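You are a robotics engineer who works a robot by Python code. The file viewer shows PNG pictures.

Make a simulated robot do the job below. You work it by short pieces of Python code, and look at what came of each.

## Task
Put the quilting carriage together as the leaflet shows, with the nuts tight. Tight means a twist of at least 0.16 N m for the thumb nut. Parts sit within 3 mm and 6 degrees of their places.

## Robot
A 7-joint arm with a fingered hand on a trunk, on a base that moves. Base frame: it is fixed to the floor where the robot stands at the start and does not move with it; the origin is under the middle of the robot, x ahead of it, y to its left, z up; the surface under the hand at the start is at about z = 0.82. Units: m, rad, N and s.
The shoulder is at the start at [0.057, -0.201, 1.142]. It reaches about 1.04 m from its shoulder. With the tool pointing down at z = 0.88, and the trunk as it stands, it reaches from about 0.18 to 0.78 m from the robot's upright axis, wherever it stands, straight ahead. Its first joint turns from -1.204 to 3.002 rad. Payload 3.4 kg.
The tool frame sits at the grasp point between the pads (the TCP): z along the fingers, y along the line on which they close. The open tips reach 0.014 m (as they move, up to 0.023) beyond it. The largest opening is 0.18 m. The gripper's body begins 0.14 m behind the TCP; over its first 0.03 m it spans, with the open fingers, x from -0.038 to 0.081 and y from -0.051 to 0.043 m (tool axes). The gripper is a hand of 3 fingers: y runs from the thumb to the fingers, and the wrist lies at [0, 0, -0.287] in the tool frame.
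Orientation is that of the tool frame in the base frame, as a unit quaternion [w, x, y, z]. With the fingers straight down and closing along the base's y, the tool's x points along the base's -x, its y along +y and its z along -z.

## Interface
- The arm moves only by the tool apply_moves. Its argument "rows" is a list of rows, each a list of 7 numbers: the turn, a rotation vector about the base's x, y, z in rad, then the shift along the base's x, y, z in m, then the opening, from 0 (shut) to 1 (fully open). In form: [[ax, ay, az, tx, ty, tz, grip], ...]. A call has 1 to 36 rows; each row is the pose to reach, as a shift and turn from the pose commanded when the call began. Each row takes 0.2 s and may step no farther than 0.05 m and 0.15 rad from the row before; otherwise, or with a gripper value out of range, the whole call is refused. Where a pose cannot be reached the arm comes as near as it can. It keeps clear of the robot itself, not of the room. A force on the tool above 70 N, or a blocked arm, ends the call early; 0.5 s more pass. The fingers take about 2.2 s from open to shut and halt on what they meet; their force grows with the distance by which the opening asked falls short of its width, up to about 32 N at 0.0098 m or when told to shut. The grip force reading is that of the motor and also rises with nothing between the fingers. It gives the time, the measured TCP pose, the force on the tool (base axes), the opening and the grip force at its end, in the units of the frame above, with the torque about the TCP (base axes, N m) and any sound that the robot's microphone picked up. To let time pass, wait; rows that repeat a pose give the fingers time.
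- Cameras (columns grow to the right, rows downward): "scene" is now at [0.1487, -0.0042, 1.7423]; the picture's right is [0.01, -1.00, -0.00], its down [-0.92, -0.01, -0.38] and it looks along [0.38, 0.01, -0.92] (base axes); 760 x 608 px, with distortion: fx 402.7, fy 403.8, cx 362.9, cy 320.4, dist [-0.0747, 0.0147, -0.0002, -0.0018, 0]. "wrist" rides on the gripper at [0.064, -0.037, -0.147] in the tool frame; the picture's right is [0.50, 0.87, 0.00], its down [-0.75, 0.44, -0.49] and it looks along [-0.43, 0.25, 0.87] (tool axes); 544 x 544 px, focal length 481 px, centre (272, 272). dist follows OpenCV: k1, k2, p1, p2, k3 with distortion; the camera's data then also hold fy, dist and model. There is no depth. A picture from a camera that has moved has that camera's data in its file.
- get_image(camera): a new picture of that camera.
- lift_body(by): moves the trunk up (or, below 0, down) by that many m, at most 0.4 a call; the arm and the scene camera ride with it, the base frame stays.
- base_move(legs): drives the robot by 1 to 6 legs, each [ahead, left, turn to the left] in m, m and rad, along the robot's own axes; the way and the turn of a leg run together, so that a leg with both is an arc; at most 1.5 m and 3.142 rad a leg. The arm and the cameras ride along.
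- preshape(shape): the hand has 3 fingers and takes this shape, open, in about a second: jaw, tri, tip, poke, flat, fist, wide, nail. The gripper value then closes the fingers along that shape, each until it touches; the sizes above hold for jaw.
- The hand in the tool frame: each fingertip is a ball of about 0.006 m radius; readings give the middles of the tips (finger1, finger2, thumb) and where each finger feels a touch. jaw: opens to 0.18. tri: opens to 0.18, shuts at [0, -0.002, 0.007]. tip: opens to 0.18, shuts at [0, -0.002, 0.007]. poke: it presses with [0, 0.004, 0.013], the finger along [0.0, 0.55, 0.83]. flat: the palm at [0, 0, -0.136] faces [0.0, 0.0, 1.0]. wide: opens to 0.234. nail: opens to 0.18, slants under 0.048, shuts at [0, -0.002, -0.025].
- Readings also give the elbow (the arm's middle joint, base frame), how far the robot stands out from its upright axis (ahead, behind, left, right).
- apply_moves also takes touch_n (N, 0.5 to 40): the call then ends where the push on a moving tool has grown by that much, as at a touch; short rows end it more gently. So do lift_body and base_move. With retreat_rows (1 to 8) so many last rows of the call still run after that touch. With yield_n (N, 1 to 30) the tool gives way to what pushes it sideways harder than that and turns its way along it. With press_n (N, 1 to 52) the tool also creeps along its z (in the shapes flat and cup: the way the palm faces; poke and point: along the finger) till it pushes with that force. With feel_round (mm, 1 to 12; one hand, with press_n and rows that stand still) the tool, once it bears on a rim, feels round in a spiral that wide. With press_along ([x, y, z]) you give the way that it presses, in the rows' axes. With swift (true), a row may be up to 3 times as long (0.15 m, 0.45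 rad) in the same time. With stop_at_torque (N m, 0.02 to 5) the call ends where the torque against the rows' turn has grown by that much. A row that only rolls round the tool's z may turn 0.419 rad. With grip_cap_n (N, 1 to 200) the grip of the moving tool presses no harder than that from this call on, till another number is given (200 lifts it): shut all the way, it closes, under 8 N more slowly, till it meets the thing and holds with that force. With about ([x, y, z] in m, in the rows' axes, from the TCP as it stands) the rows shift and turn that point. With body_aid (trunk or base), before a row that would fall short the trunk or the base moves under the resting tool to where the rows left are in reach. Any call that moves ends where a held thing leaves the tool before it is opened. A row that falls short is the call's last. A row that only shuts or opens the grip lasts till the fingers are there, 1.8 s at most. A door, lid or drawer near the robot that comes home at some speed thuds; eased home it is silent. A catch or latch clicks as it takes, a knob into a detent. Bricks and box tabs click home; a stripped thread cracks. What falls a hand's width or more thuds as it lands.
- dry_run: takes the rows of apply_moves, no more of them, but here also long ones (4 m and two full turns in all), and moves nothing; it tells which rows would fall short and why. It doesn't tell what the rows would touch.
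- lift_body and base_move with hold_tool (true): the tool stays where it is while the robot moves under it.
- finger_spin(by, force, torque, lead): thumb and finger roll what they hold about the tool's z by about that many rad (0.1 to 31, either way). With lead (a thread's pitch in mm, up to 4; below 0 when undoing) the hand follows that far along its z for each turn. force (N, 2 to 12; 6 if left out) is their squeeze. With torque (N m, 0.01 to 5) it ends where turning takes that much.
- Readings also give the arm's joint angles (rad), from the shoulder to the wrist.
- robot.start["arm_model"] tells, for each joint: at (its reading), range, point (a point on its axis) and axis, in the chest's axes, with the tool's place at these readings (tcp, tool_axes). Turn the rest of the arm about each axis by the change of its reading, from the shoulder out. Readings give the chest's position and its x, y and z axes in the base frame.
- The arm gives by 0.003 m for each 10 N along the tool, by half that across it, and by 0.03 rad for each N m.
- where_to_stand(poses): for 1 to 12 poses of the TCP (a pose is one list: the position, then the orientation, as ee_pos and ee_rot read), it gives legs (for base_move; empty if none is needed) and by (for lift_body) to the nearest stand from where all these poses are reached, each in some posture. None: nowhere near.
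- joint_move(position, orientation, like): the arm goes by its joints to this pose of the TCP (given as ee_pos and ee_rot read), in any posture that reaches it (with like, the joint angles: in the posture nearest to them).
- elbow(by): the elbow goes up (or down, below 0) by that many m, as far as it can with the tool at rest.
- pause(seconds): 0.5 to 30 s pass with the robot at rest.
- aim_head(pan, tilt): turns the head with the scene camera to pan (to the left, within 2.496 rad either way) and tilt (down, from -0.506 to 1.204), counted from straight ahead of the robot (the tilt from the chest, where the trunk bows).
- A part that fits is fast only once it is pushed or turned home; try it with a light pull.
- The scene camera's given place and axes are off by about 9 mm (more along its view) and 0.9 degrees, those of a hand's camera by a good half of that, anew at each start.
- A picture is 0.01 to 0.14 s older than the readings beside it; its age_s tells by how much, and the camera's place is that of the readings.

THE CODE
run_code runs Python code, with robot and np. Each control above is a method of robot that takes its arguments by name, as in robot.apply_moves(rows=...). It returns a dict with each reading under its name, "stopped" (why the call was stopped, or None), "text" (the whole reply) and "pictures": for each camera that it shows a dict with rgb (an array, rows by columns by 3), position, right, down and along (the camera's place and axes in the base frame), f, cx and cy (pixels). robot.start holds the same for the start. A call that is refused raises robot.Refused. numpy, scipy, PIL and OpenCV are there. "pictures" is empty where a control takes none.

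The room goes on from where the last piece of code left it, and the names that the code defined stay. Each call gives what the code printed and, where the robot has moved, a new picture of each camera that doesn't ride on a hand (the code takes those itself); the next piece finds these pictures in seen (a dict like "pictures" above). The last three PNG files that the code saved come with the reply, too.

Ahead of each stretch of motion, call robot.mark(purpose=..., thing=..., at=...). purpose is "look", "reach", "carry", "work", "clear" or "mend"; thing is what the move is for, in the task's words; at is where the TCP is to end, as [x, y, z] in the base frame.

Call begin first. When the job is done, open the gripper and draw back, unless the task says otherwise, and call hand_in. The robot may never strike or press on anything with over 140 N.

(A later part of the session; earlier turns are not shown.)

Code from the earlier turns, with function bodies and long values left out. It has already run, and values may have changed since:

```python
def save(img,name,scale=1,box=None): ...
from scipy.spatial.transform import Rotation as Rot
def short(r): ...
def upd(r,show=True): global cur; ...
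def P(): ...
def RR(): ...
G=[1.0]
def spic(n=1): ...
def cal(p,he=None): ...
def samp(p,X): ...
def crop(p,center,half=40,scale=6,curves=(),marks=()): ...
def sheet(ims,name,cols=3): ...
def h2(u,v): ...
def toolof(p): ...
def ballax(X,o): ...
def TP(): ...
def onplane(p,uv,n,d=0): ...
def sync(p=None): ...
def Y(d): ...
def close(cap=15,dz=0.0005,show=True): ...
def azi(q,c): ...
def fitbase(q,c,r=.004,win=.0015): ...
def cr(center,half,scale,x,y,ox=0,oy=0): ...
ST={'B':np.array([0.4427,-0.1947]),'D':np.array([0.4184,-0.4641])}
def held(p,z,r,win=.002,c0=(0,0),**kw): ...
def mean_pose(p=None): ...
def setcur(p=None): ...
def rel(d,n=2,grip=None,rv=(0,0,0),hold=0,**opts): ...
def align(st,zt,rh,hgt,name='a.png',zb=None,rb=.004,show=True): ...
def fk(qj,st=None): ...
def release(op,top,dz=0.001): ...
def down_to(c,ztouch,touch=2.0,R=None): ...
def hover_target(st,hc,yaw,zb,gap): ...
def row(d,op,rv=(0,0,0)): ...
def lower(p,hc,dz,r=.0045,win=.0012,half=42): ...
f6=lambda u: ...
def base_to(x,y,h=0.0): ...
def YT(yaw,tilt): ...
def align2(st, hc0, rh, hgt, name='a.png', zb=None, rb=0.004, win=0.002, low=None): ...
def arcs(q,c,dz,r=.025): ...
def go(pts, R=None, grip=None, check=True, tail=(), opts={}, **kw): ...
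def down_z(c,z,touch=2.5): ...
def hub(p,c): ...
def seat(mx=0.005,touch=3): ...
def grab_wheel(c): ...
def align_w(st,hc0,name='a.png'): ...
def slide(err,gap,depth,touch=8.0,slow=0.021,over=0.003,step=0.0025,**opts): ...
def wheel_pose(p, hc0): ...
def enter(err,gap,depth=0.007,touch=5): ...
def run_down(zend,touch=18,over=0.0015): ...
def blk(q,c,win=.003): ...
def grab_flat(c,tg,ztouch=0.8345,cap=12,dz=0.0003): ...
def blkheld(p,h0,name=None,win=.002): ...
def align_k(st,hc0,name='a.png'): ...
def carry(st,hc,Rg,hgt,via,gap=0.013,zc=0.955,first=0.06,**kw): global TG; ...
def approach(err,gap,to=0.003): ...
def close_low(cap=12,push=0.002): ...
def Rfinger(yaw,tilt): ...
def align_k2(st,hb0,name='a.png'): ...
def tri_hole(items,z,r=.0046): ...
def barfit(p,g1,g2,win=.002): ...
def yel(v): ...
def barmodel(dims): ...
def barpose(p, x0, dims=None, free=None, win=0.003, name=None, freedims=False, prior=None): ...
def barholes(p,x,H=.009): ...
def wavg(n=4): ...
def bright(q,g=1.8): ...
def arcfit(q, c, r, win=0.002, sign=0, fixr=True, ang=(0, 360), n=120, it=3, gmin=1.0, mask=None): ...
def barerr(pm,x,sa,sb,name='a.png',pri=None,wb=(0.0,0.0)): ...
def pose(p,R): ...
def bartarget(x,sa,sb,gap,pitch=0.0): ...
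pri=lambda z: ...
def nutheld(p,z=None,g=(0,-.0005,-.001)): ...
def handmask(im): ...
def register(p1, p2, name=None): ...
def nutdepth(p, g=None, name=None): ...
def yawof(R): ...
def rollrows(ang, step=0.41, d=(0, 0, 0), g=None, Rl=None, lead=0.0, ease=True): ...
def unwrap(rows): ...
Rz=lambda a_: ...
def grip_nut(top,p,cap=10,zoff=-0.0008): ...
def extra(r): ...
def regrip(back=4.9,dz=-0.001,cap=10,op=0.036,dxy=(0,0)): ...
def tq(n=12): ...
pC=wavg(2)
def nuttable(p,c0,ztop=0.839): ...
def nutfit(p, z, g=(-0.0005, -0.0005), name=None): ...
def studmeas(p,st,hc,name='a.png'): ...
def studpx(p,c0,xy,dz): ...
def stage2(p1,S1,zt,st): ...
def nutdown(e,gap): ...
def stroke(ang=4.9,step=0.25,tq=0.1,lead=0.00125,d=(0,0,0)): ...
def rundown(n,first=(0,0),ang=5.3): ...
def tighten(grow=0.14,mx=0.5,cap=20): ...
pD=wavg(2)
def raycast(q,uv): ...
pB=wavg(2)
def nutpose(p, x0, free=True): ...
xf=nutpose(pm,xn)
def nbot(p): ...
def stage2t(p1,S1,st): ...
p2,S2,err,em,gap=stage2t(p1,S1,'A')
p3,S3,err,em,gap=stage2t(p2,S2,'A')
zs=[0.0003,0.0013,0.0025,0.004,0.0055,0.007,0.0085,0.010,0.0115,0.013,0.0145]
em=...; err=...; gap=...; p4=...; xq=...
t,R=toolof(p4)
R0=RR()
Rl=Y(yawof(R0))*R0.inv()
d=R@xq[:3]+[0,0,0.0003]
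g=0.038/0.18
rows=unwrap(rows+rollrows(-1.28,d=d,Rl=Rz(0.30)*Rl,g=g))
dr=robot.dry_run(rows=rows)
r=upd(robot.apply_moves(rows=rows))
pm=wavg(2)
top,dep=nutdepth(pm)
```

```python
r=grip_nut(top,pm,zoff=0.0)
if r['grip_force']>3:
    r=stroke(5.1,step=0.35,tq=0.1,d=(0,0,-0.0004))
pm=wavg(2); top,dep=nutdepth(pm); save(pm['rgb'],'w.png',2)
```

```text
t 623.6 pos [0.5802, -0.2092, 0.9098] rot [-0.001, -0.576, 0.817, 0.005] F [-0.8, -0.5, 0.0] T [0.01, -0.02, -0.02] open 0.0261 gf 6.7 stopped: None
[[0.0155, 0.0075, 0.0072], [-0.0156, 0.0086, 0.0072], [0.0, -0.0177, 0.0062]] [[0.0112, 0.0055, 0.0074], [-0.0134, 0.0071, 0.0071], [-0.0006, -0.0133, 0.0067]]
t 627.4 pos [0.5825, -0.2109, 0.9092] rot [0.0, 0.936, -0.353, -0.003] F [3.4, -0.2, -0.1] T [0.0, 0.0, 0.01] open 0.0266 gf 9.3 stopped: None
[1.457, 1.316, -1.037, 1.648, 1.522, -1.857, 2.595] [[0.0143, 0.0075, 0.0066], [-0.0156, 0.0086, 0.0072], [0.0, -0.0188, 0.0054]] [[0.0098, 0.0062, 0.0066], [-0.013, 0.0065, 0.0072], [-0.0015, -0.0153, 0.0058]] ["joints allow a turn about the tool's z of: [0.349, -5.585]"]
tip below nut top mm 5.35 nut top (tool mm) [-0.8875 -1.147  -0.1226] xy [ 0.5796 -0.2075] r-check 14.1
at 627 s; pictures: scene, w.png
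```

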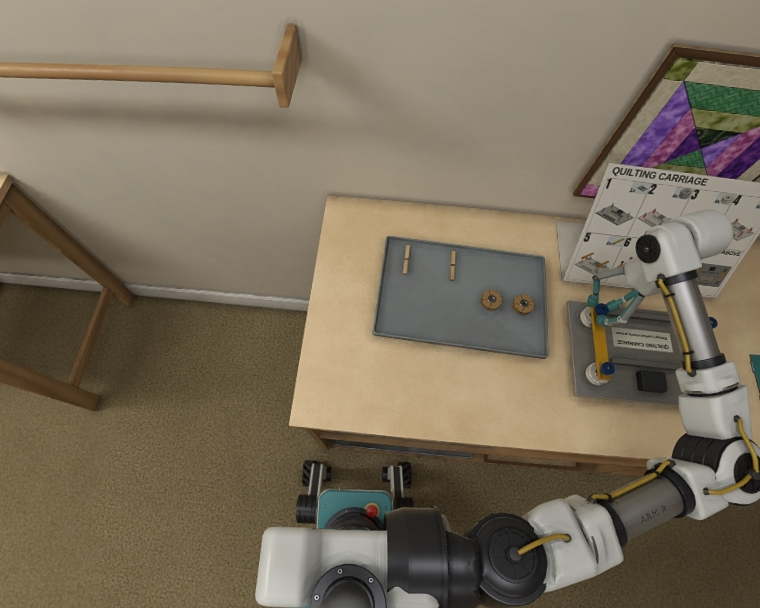

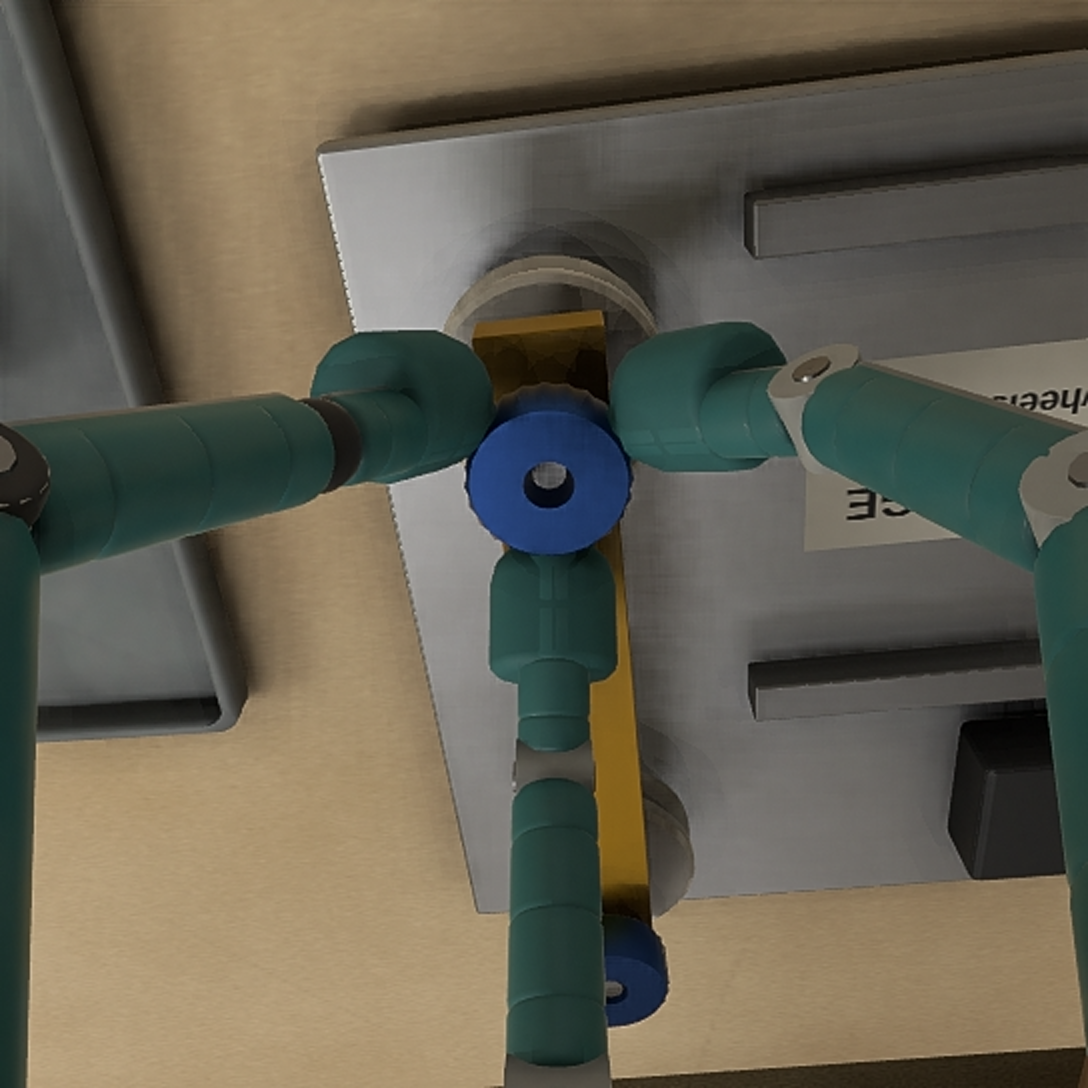

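```python
ok=rundown(3,first=(0.0003,0.0003))
if ok:
    r=regrip(5.3,dz=0.0003)
    r=stroke(5.3,step=0.2,tq=0.1)
    pm=wavg(2); top,dep=nutdepth(pm); save(pm['rgb'],'w.png',2)
```

```text
t 632.8 pos [0.5817, -0.2079, 0.9098] rot [-0.003, -0.656, 0.755, 0.006] F [0.6, 0.6, 0.4] T [-0.01, 0.01, 0.0] open 0.0254 gf 7.2 stopped: None
[1.513, 1.318, -1.098, 1.644, 1.538, -1.852, -2.697] [[0.0158, 0.0091, 0.0076], [-0.0156, 0.0086, 0.0072], [0.0002, -0.0178, 0.0072]] [[0.0129, 0.0068, 0.0068], [-0.0119, 0.0076, 0.0069], [0.0003, -0.0138, 0.0071]]
t 636.4 pos [0.5824, -0.2078, 0.9094] rot [0.002, 0.935, -0.356, -0.003] F [-0.2, 1.9, 0.5] T [0.02, 0.02, 0.04] open 0.0251 gf 6.9 stopped: None
[1.415, 1.307, -0.993, 1.649, 1.508, -1.866, 2.604] [[0.0158, 0.0091, 0.0076], [-0.0156, 0.0086, 0.0072], [0.0002, -0.0178, 0.0072]] [[0.012, 0.0064, 0.0081], [-0.0123, 0.0061, 0.0068], [0.0002, -0.0142, 0.007]] ["joints allow a turn about the tool's z of: [0.349, -5.585]"]
tip below nut top mm 4.35 nut top (tool mm) [0.1306 0.1636 0.5444] xy [ 0.5821 -0.2077] r-check 14.16
t 642.0 pos [0.5829, -0.2081, 0.9087] rot [0.0, -0.656, 0.754, 0.003] F [-1.2, -0.1, 0.2] T [-0.01, 0.02, -0.04] open 0.0252 gf 6.8 stopped: None
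[1.515, 1.323, -1.103, 1.649, 1.538, -1.841, -2.697] [[0.0174, 0.0095, 0.0071], [-0.0156, 0.0086, 0.0072], [0.0004, -0.0168, 0.0069]] [[0.0129, 0.0075, 0.0066], [-0.0117, 0.0083, 0.0069], [0.0002, -0.0132, 0.0073]]
t 645.6 pos [0.5827, -0.2071, 0.9077] rot [0.002, 0.934, -0.357, -0.003] F [-0.7, 3.0, 0.4] T [0.01, 0.02, 0.02] open 0.0253 gf 10.4 stopped: None
[1.414, 1.307, -0.991, 1.648, 1.506, -1.866, 2.606] [[0.0161, 0.0094, 0.0063], [-0.0156, 0.0087, 0.0065], [-0.0007, -0.0172, 0.0062]] [[0.0125, 0.0074, 0.0076], [-0.0123, 0.0066, 0.0072], [0.0, -0.012, 0.0066]] ["joints allow a turn about the tool's z of: [0.349, -5.585]"]
tip below nut top mm 3.09 nut top (tool mm) [0.1296 0.7818 0.8005] xy [ 0.582  -0.2063] r-check 14.21
t 651.4 pos [0.5829, -0.2076, 0.9063] rot [-0.001, -0.655, 0.755, 0.004] F [0.4, 0.3, 0.2] T [0.01, 0.0, 0.02] open 0.0239 gf 7.1 stopped: None
[1.491, 1.321, -1.073, 1.651, 1.532, -1.848, -2.693] [[0.0172, 0.0091, 0.0065], [-0.0146, 0.0093, 0.0073], [0.0, -0.0169, 0.0079]] [[0.0131, 0.0086, 0.0078], [-0.0125, 0.0072, 0.0068], [0.0, -0.0126, 0.0066]]
t 655.0 pos [0.5817, -0.2077, 0.9069] rot [0.004, 0.935, -0.354, -0.004] F [-2.2, 1.1, 0.0] T [0.0, 0.02, 0.01] open 0.0249 gf 10.1 stopped: None
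[1.44, 1.311, -1.028, 1.653, 1.511, -1.857, 2.604] [[0.0158, 0.0095, 0.0063], [-0.0146, 0.0093, 0.0073], [-0.0003, -0.0172, 0.0052]] [[0.0131, 0.0073, 0.0073], [-0.0122, 0.0069, 0.0069], [0.0002, -0.0133, 0.0056]] ["joints allow a turn about the tool's z of: [0.349, -5.585]"]
tip below nut top mm 2.25 nut top (tool mm) [-0.0803  1.0536  0.7694] xy [ 0.5818 -0.207 ] r-check 14.26
t 660.7 pos [0.5814, -0.2084, 0.9066] rot [-0.004, -0.655, 0.756, 0.003] F [-0.4, -0.8, 0.0] T [0.0, 0.02, -0.03] open 0.0282 gf 7.1 stopped: None
[1.511, 1.321, -1.105, 1.651, 1.534, -1.843, -2.691] [[0.0158, 0.0095, 0.0063], [-0.016, 0.0084, 0.0074], [0.0005, -0.018, 0.0059]] [[0.0116, 0.0068, 0.0069], [-0.0125, 0.0064, 0.007], [0.0001, -0.0132, 0.0057]]
t 665.9 pos [0.5833, -0.208, 0.9052] rot [0.001, 0.978, 0.208, -0.001] F [1.3, 0.3, 0.0] T [0.0, -0.02, 0.1] open 0.0267 gf 9.8 stopped: stopped in row 23: the torque grew by the amount asked; the commanded pose is now the measured one
[1.452, 1.319, -1.045, 1.66, 1.517, -1.843, 1.461] [[0.016, 0.0067, 0.0073], [-0.0161, 0.0112, 0.0073], [0.0005, -0.018, 0.0059]] [[0.0114, 0.0055, 0.007], [-0.0126, 0.0089, 0.0067], [-0.0012, -0.0138, 0.0058]] ["joints allow a turn about the tool's z of: [1.571, -4.363]", 'stopped in row 23: the torque grew by the amount asked; the commanded pose is now the measured one']
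tip below nut top mm 1.37 nut top (tool mm) [-0.9778  0.149   0.0007] xy [ 0.5816 -0.2064] r-check 13.71
at 666 s; pictures: scene, w.png
```

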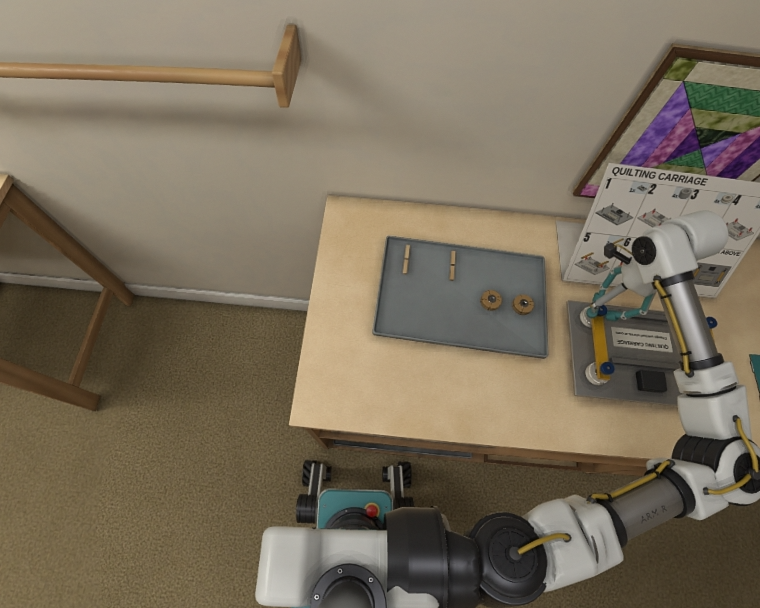

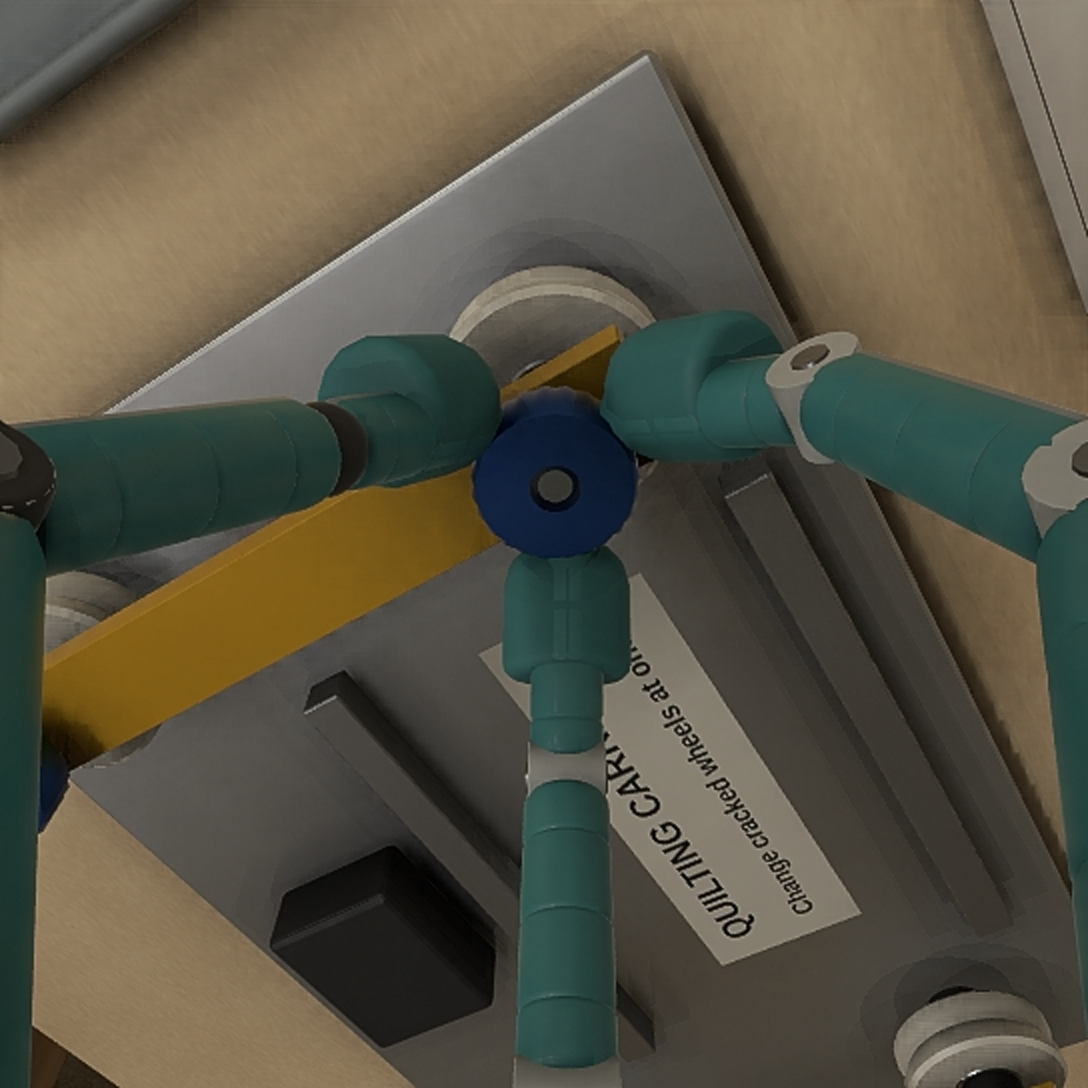

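```python
r=tighten(0.16)
pm=wavg(2); top,dep=nutdepth(pm)
```

```text
t 668.8 pos [0.5833, -0.2083, 0.906] rot [0.001, 0.994, 0.106, 0.001] F [1.8, 0.1, 0.1] T [0.03, 0.03, 0.24] open 0.0268 gf 20.2 stopped: stopped in row 8: the torque grew by the amount asked; the commanded pose is now the measured one
[1.442, 1.318, -1.033, 1.656, 1.515, -1.843, 1.669] [[0.0114, 0.0101, 0.005], [-0.0164, 0.0105, 0.0069], [0.0002, -0.0166, 0.0062]] [[0.0096, 0.0083, 0.0061], [-0.0129, 0.0082, 0.0068], [-0.0007, -0.015, 0.006]] ["joints allow a turn about the tool's z of: [1.222, -4.538]", 'stopped in row 8: the torque grew by the amount asked; the commanded pose is now the measured one'] turned 0.20663272686527584
tip below nut top mm 1.27 nut top (tool mm) [-2.0352  0.1964  0.6097] xy [ 0.5819 -0.208 ] r-check 13.9
at 669 s; pictures: scene
```

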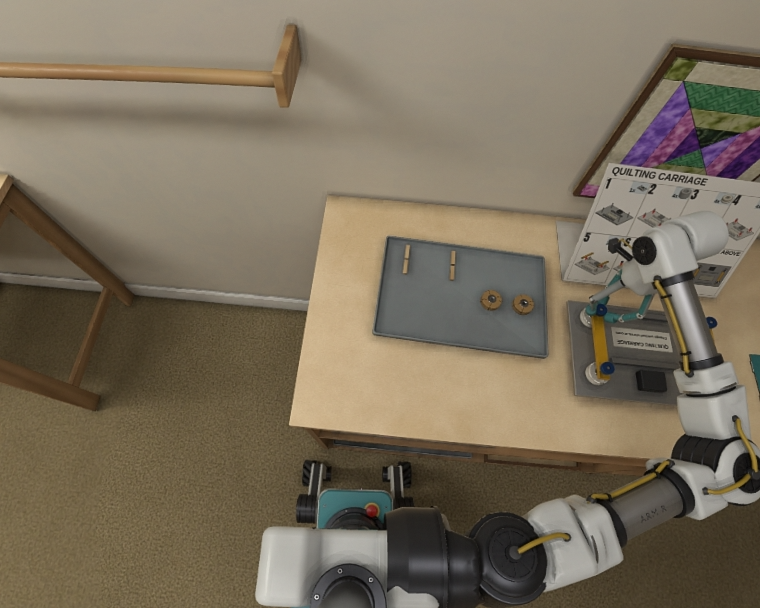

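```python
robot.mark(purpose='clear',thing='blue thumb nut',at=[0.58,0.08,0.975])
g=0.044/0.18
r=upd(robot.apply_moves(rows=[[0,0,0,0,0,0,g],[0,0,0.02,0,0,0.001,g]],grip_cap_n=200)); G[0]=g; print(r.get('touch'),extra(r))
pA=wavg(2); nutdepth(pA)
assert not r.get('touch')
setcur(); p0=P()
r=go([p0+[0,0,0.055],(0.58,0.08,0.975)],Rz(0.6)*RR(),0.07/0.18,round_=0.035,vmax=0.045,rspan=(0.2,1.0),gspan=(0.4,1.0)); print(r['joint angles'],extra(r))
sp=spic(6); save(sp['rgb'],'s.png',2); save(sp['rgb'],'a.png',5,box=(540,150,760,430))
```

```text
t 670.4 pos [0.5829, -0.2072, 0.9064] rot [0.0, 0.994, 0.11, -0.001] F [0.0, 0.3, -0.3] T [0.03, 0.0, 0.0] open 0.0439 gf 0.0 stopped: None
None ["joints allow a turn about the tool's z of: [1.222, -4.538]"]
tip below nut top mm 1.29 nut top (tool mm) [-0.9723  0.7537  1.1061] xy [ 0.5817 -0.2087] r-check 13.85
t 673.4 pos [0.5805, 0.0792, 0.9746] rot [0.001, 0.916, 0.401, 0.001] F [0.9, -0.2, -0.3] T [0.04, 0.02, 0.01] open 0.0702 gf 0.1 stopped: None
   off target mm [ 0.5 -0.8 -0.4]
[1.843, 1.031, -1.309, 2.046, 1.792, -1.866, 1.798] ["joints allow a turn about the tool's z of: [1.222, -4.712]"]
at 673 s; pictures: scene, s.png, a.png
```

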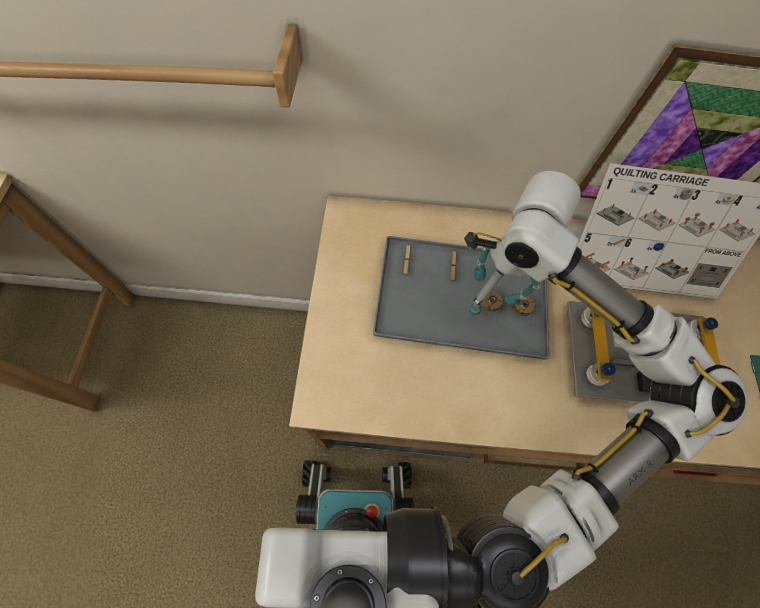

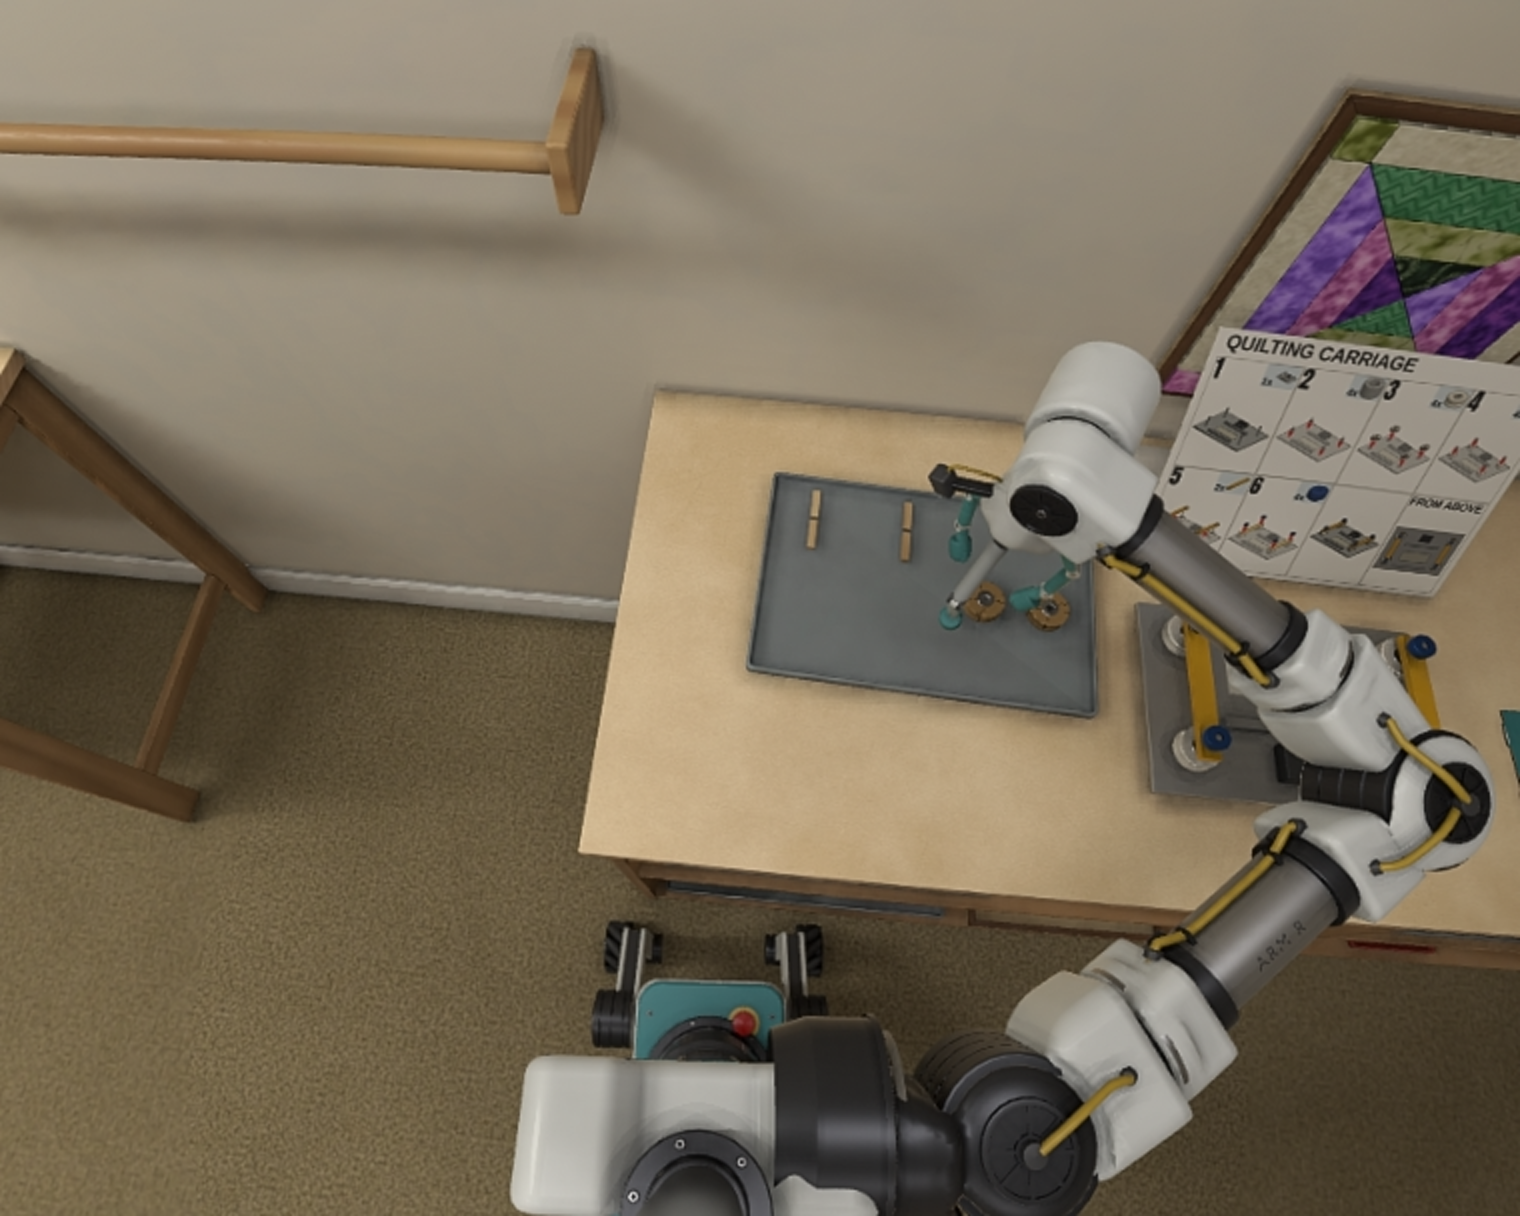

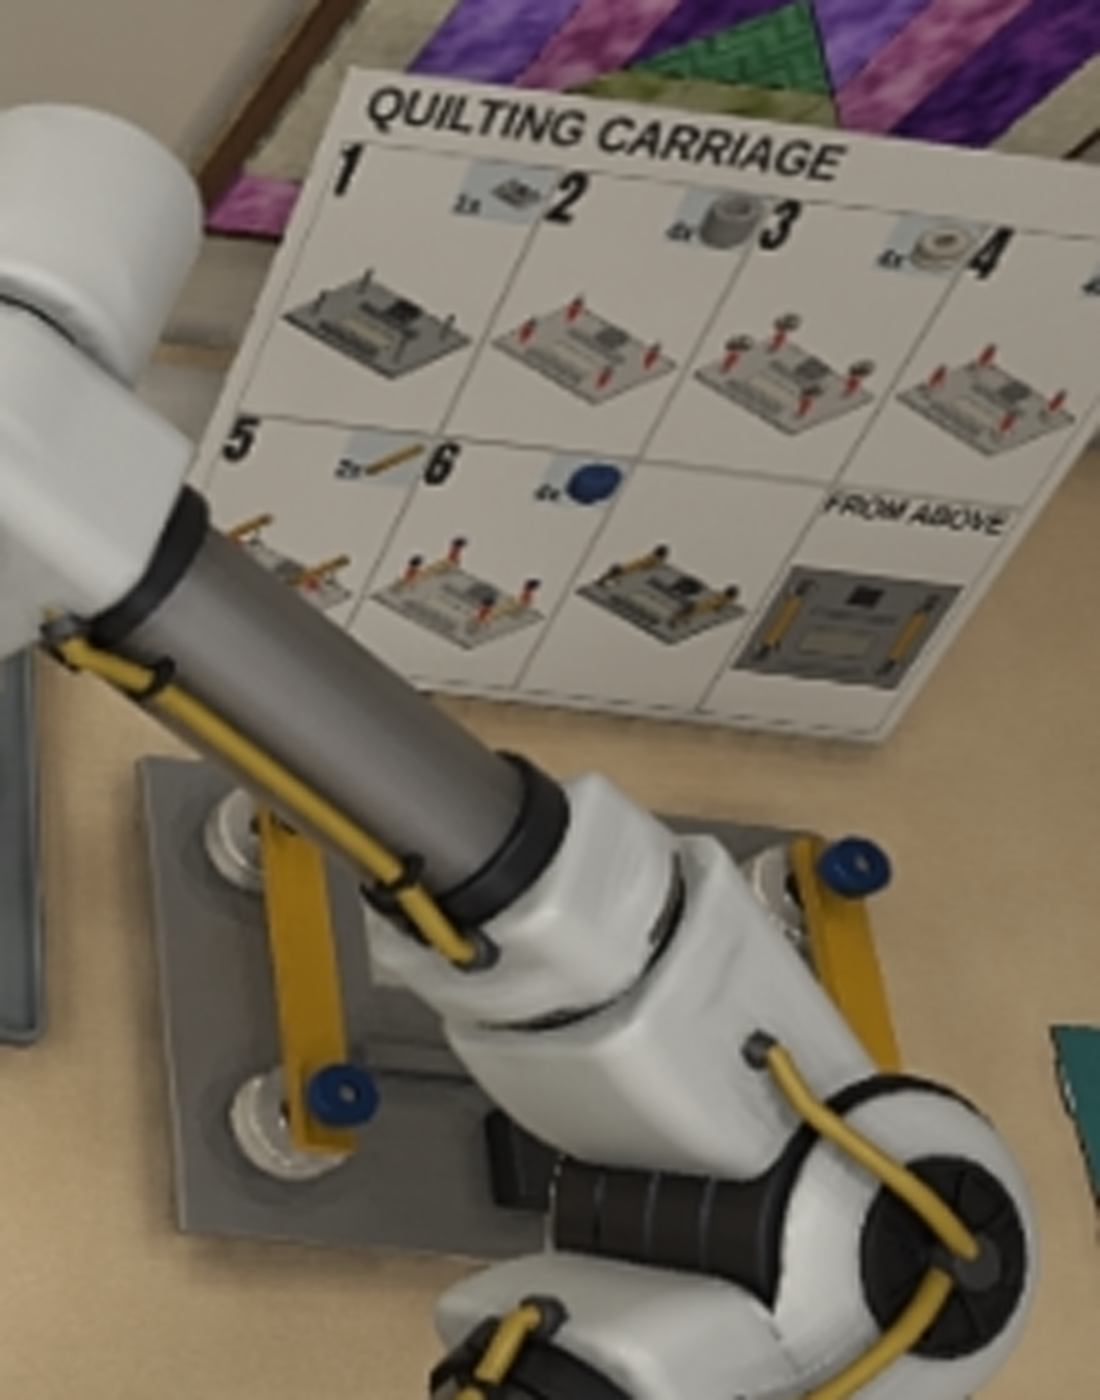

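```python
pm=wavg(4); save(bright(pm,1.3)['rgb'],'w.png',2)
sheet([crop(bright(cal(z),1.8),(277,236),70,4) for z in (pA,pB,pC,pD)],'a.png',2)
```

```text
at 673 s; pictures: w.png, a.png
```

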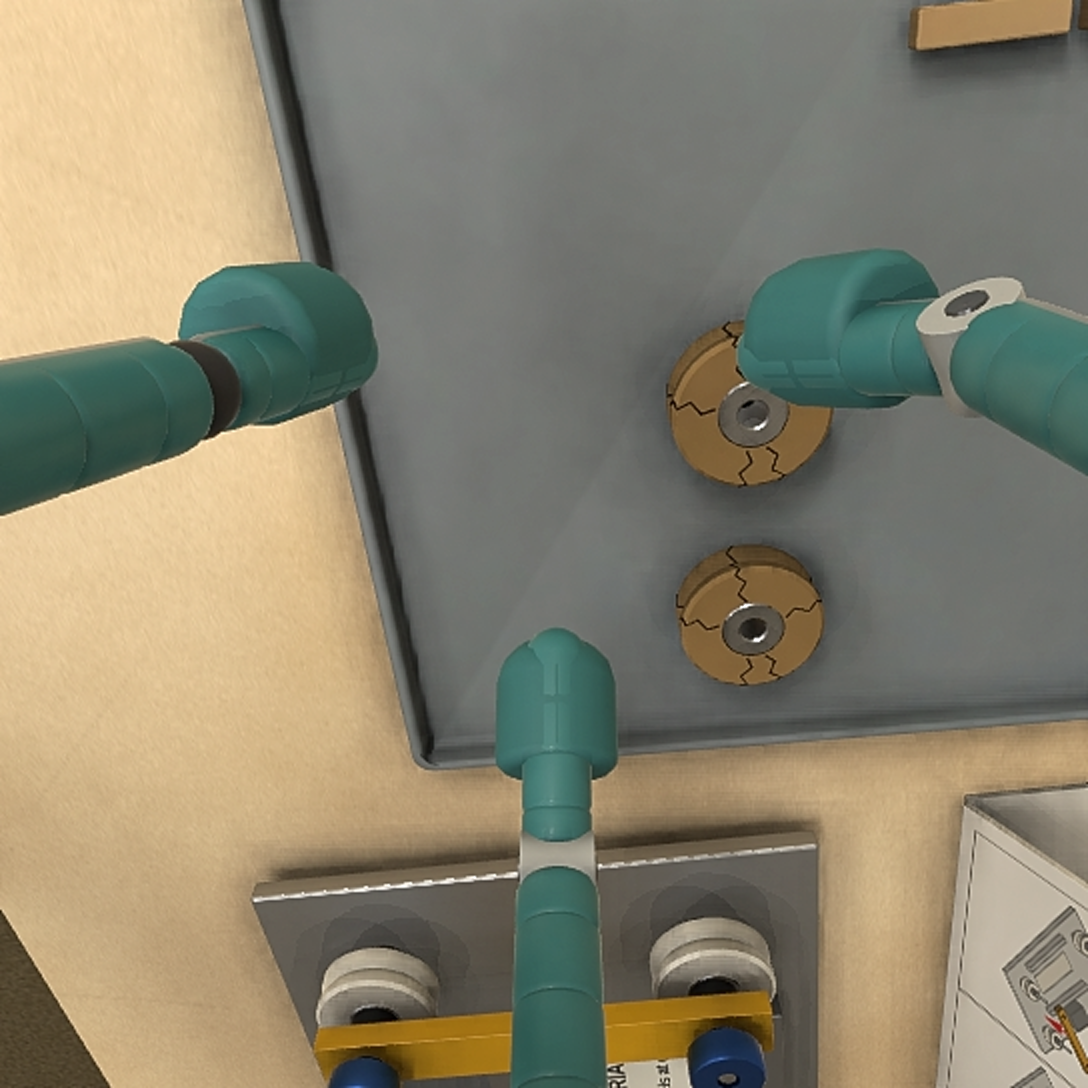

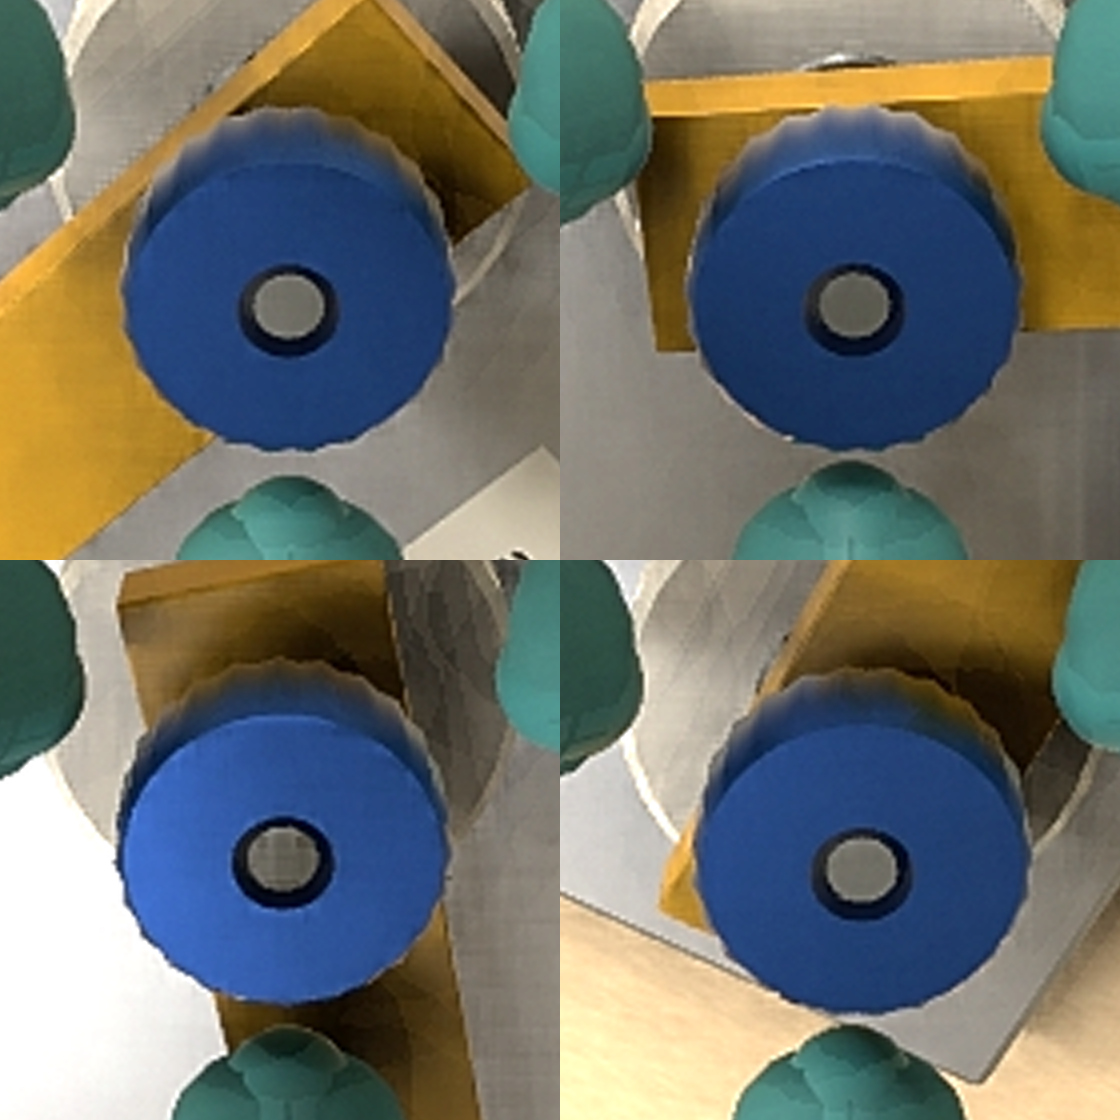

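Request:
hand_in()

```text
Handed in.
```

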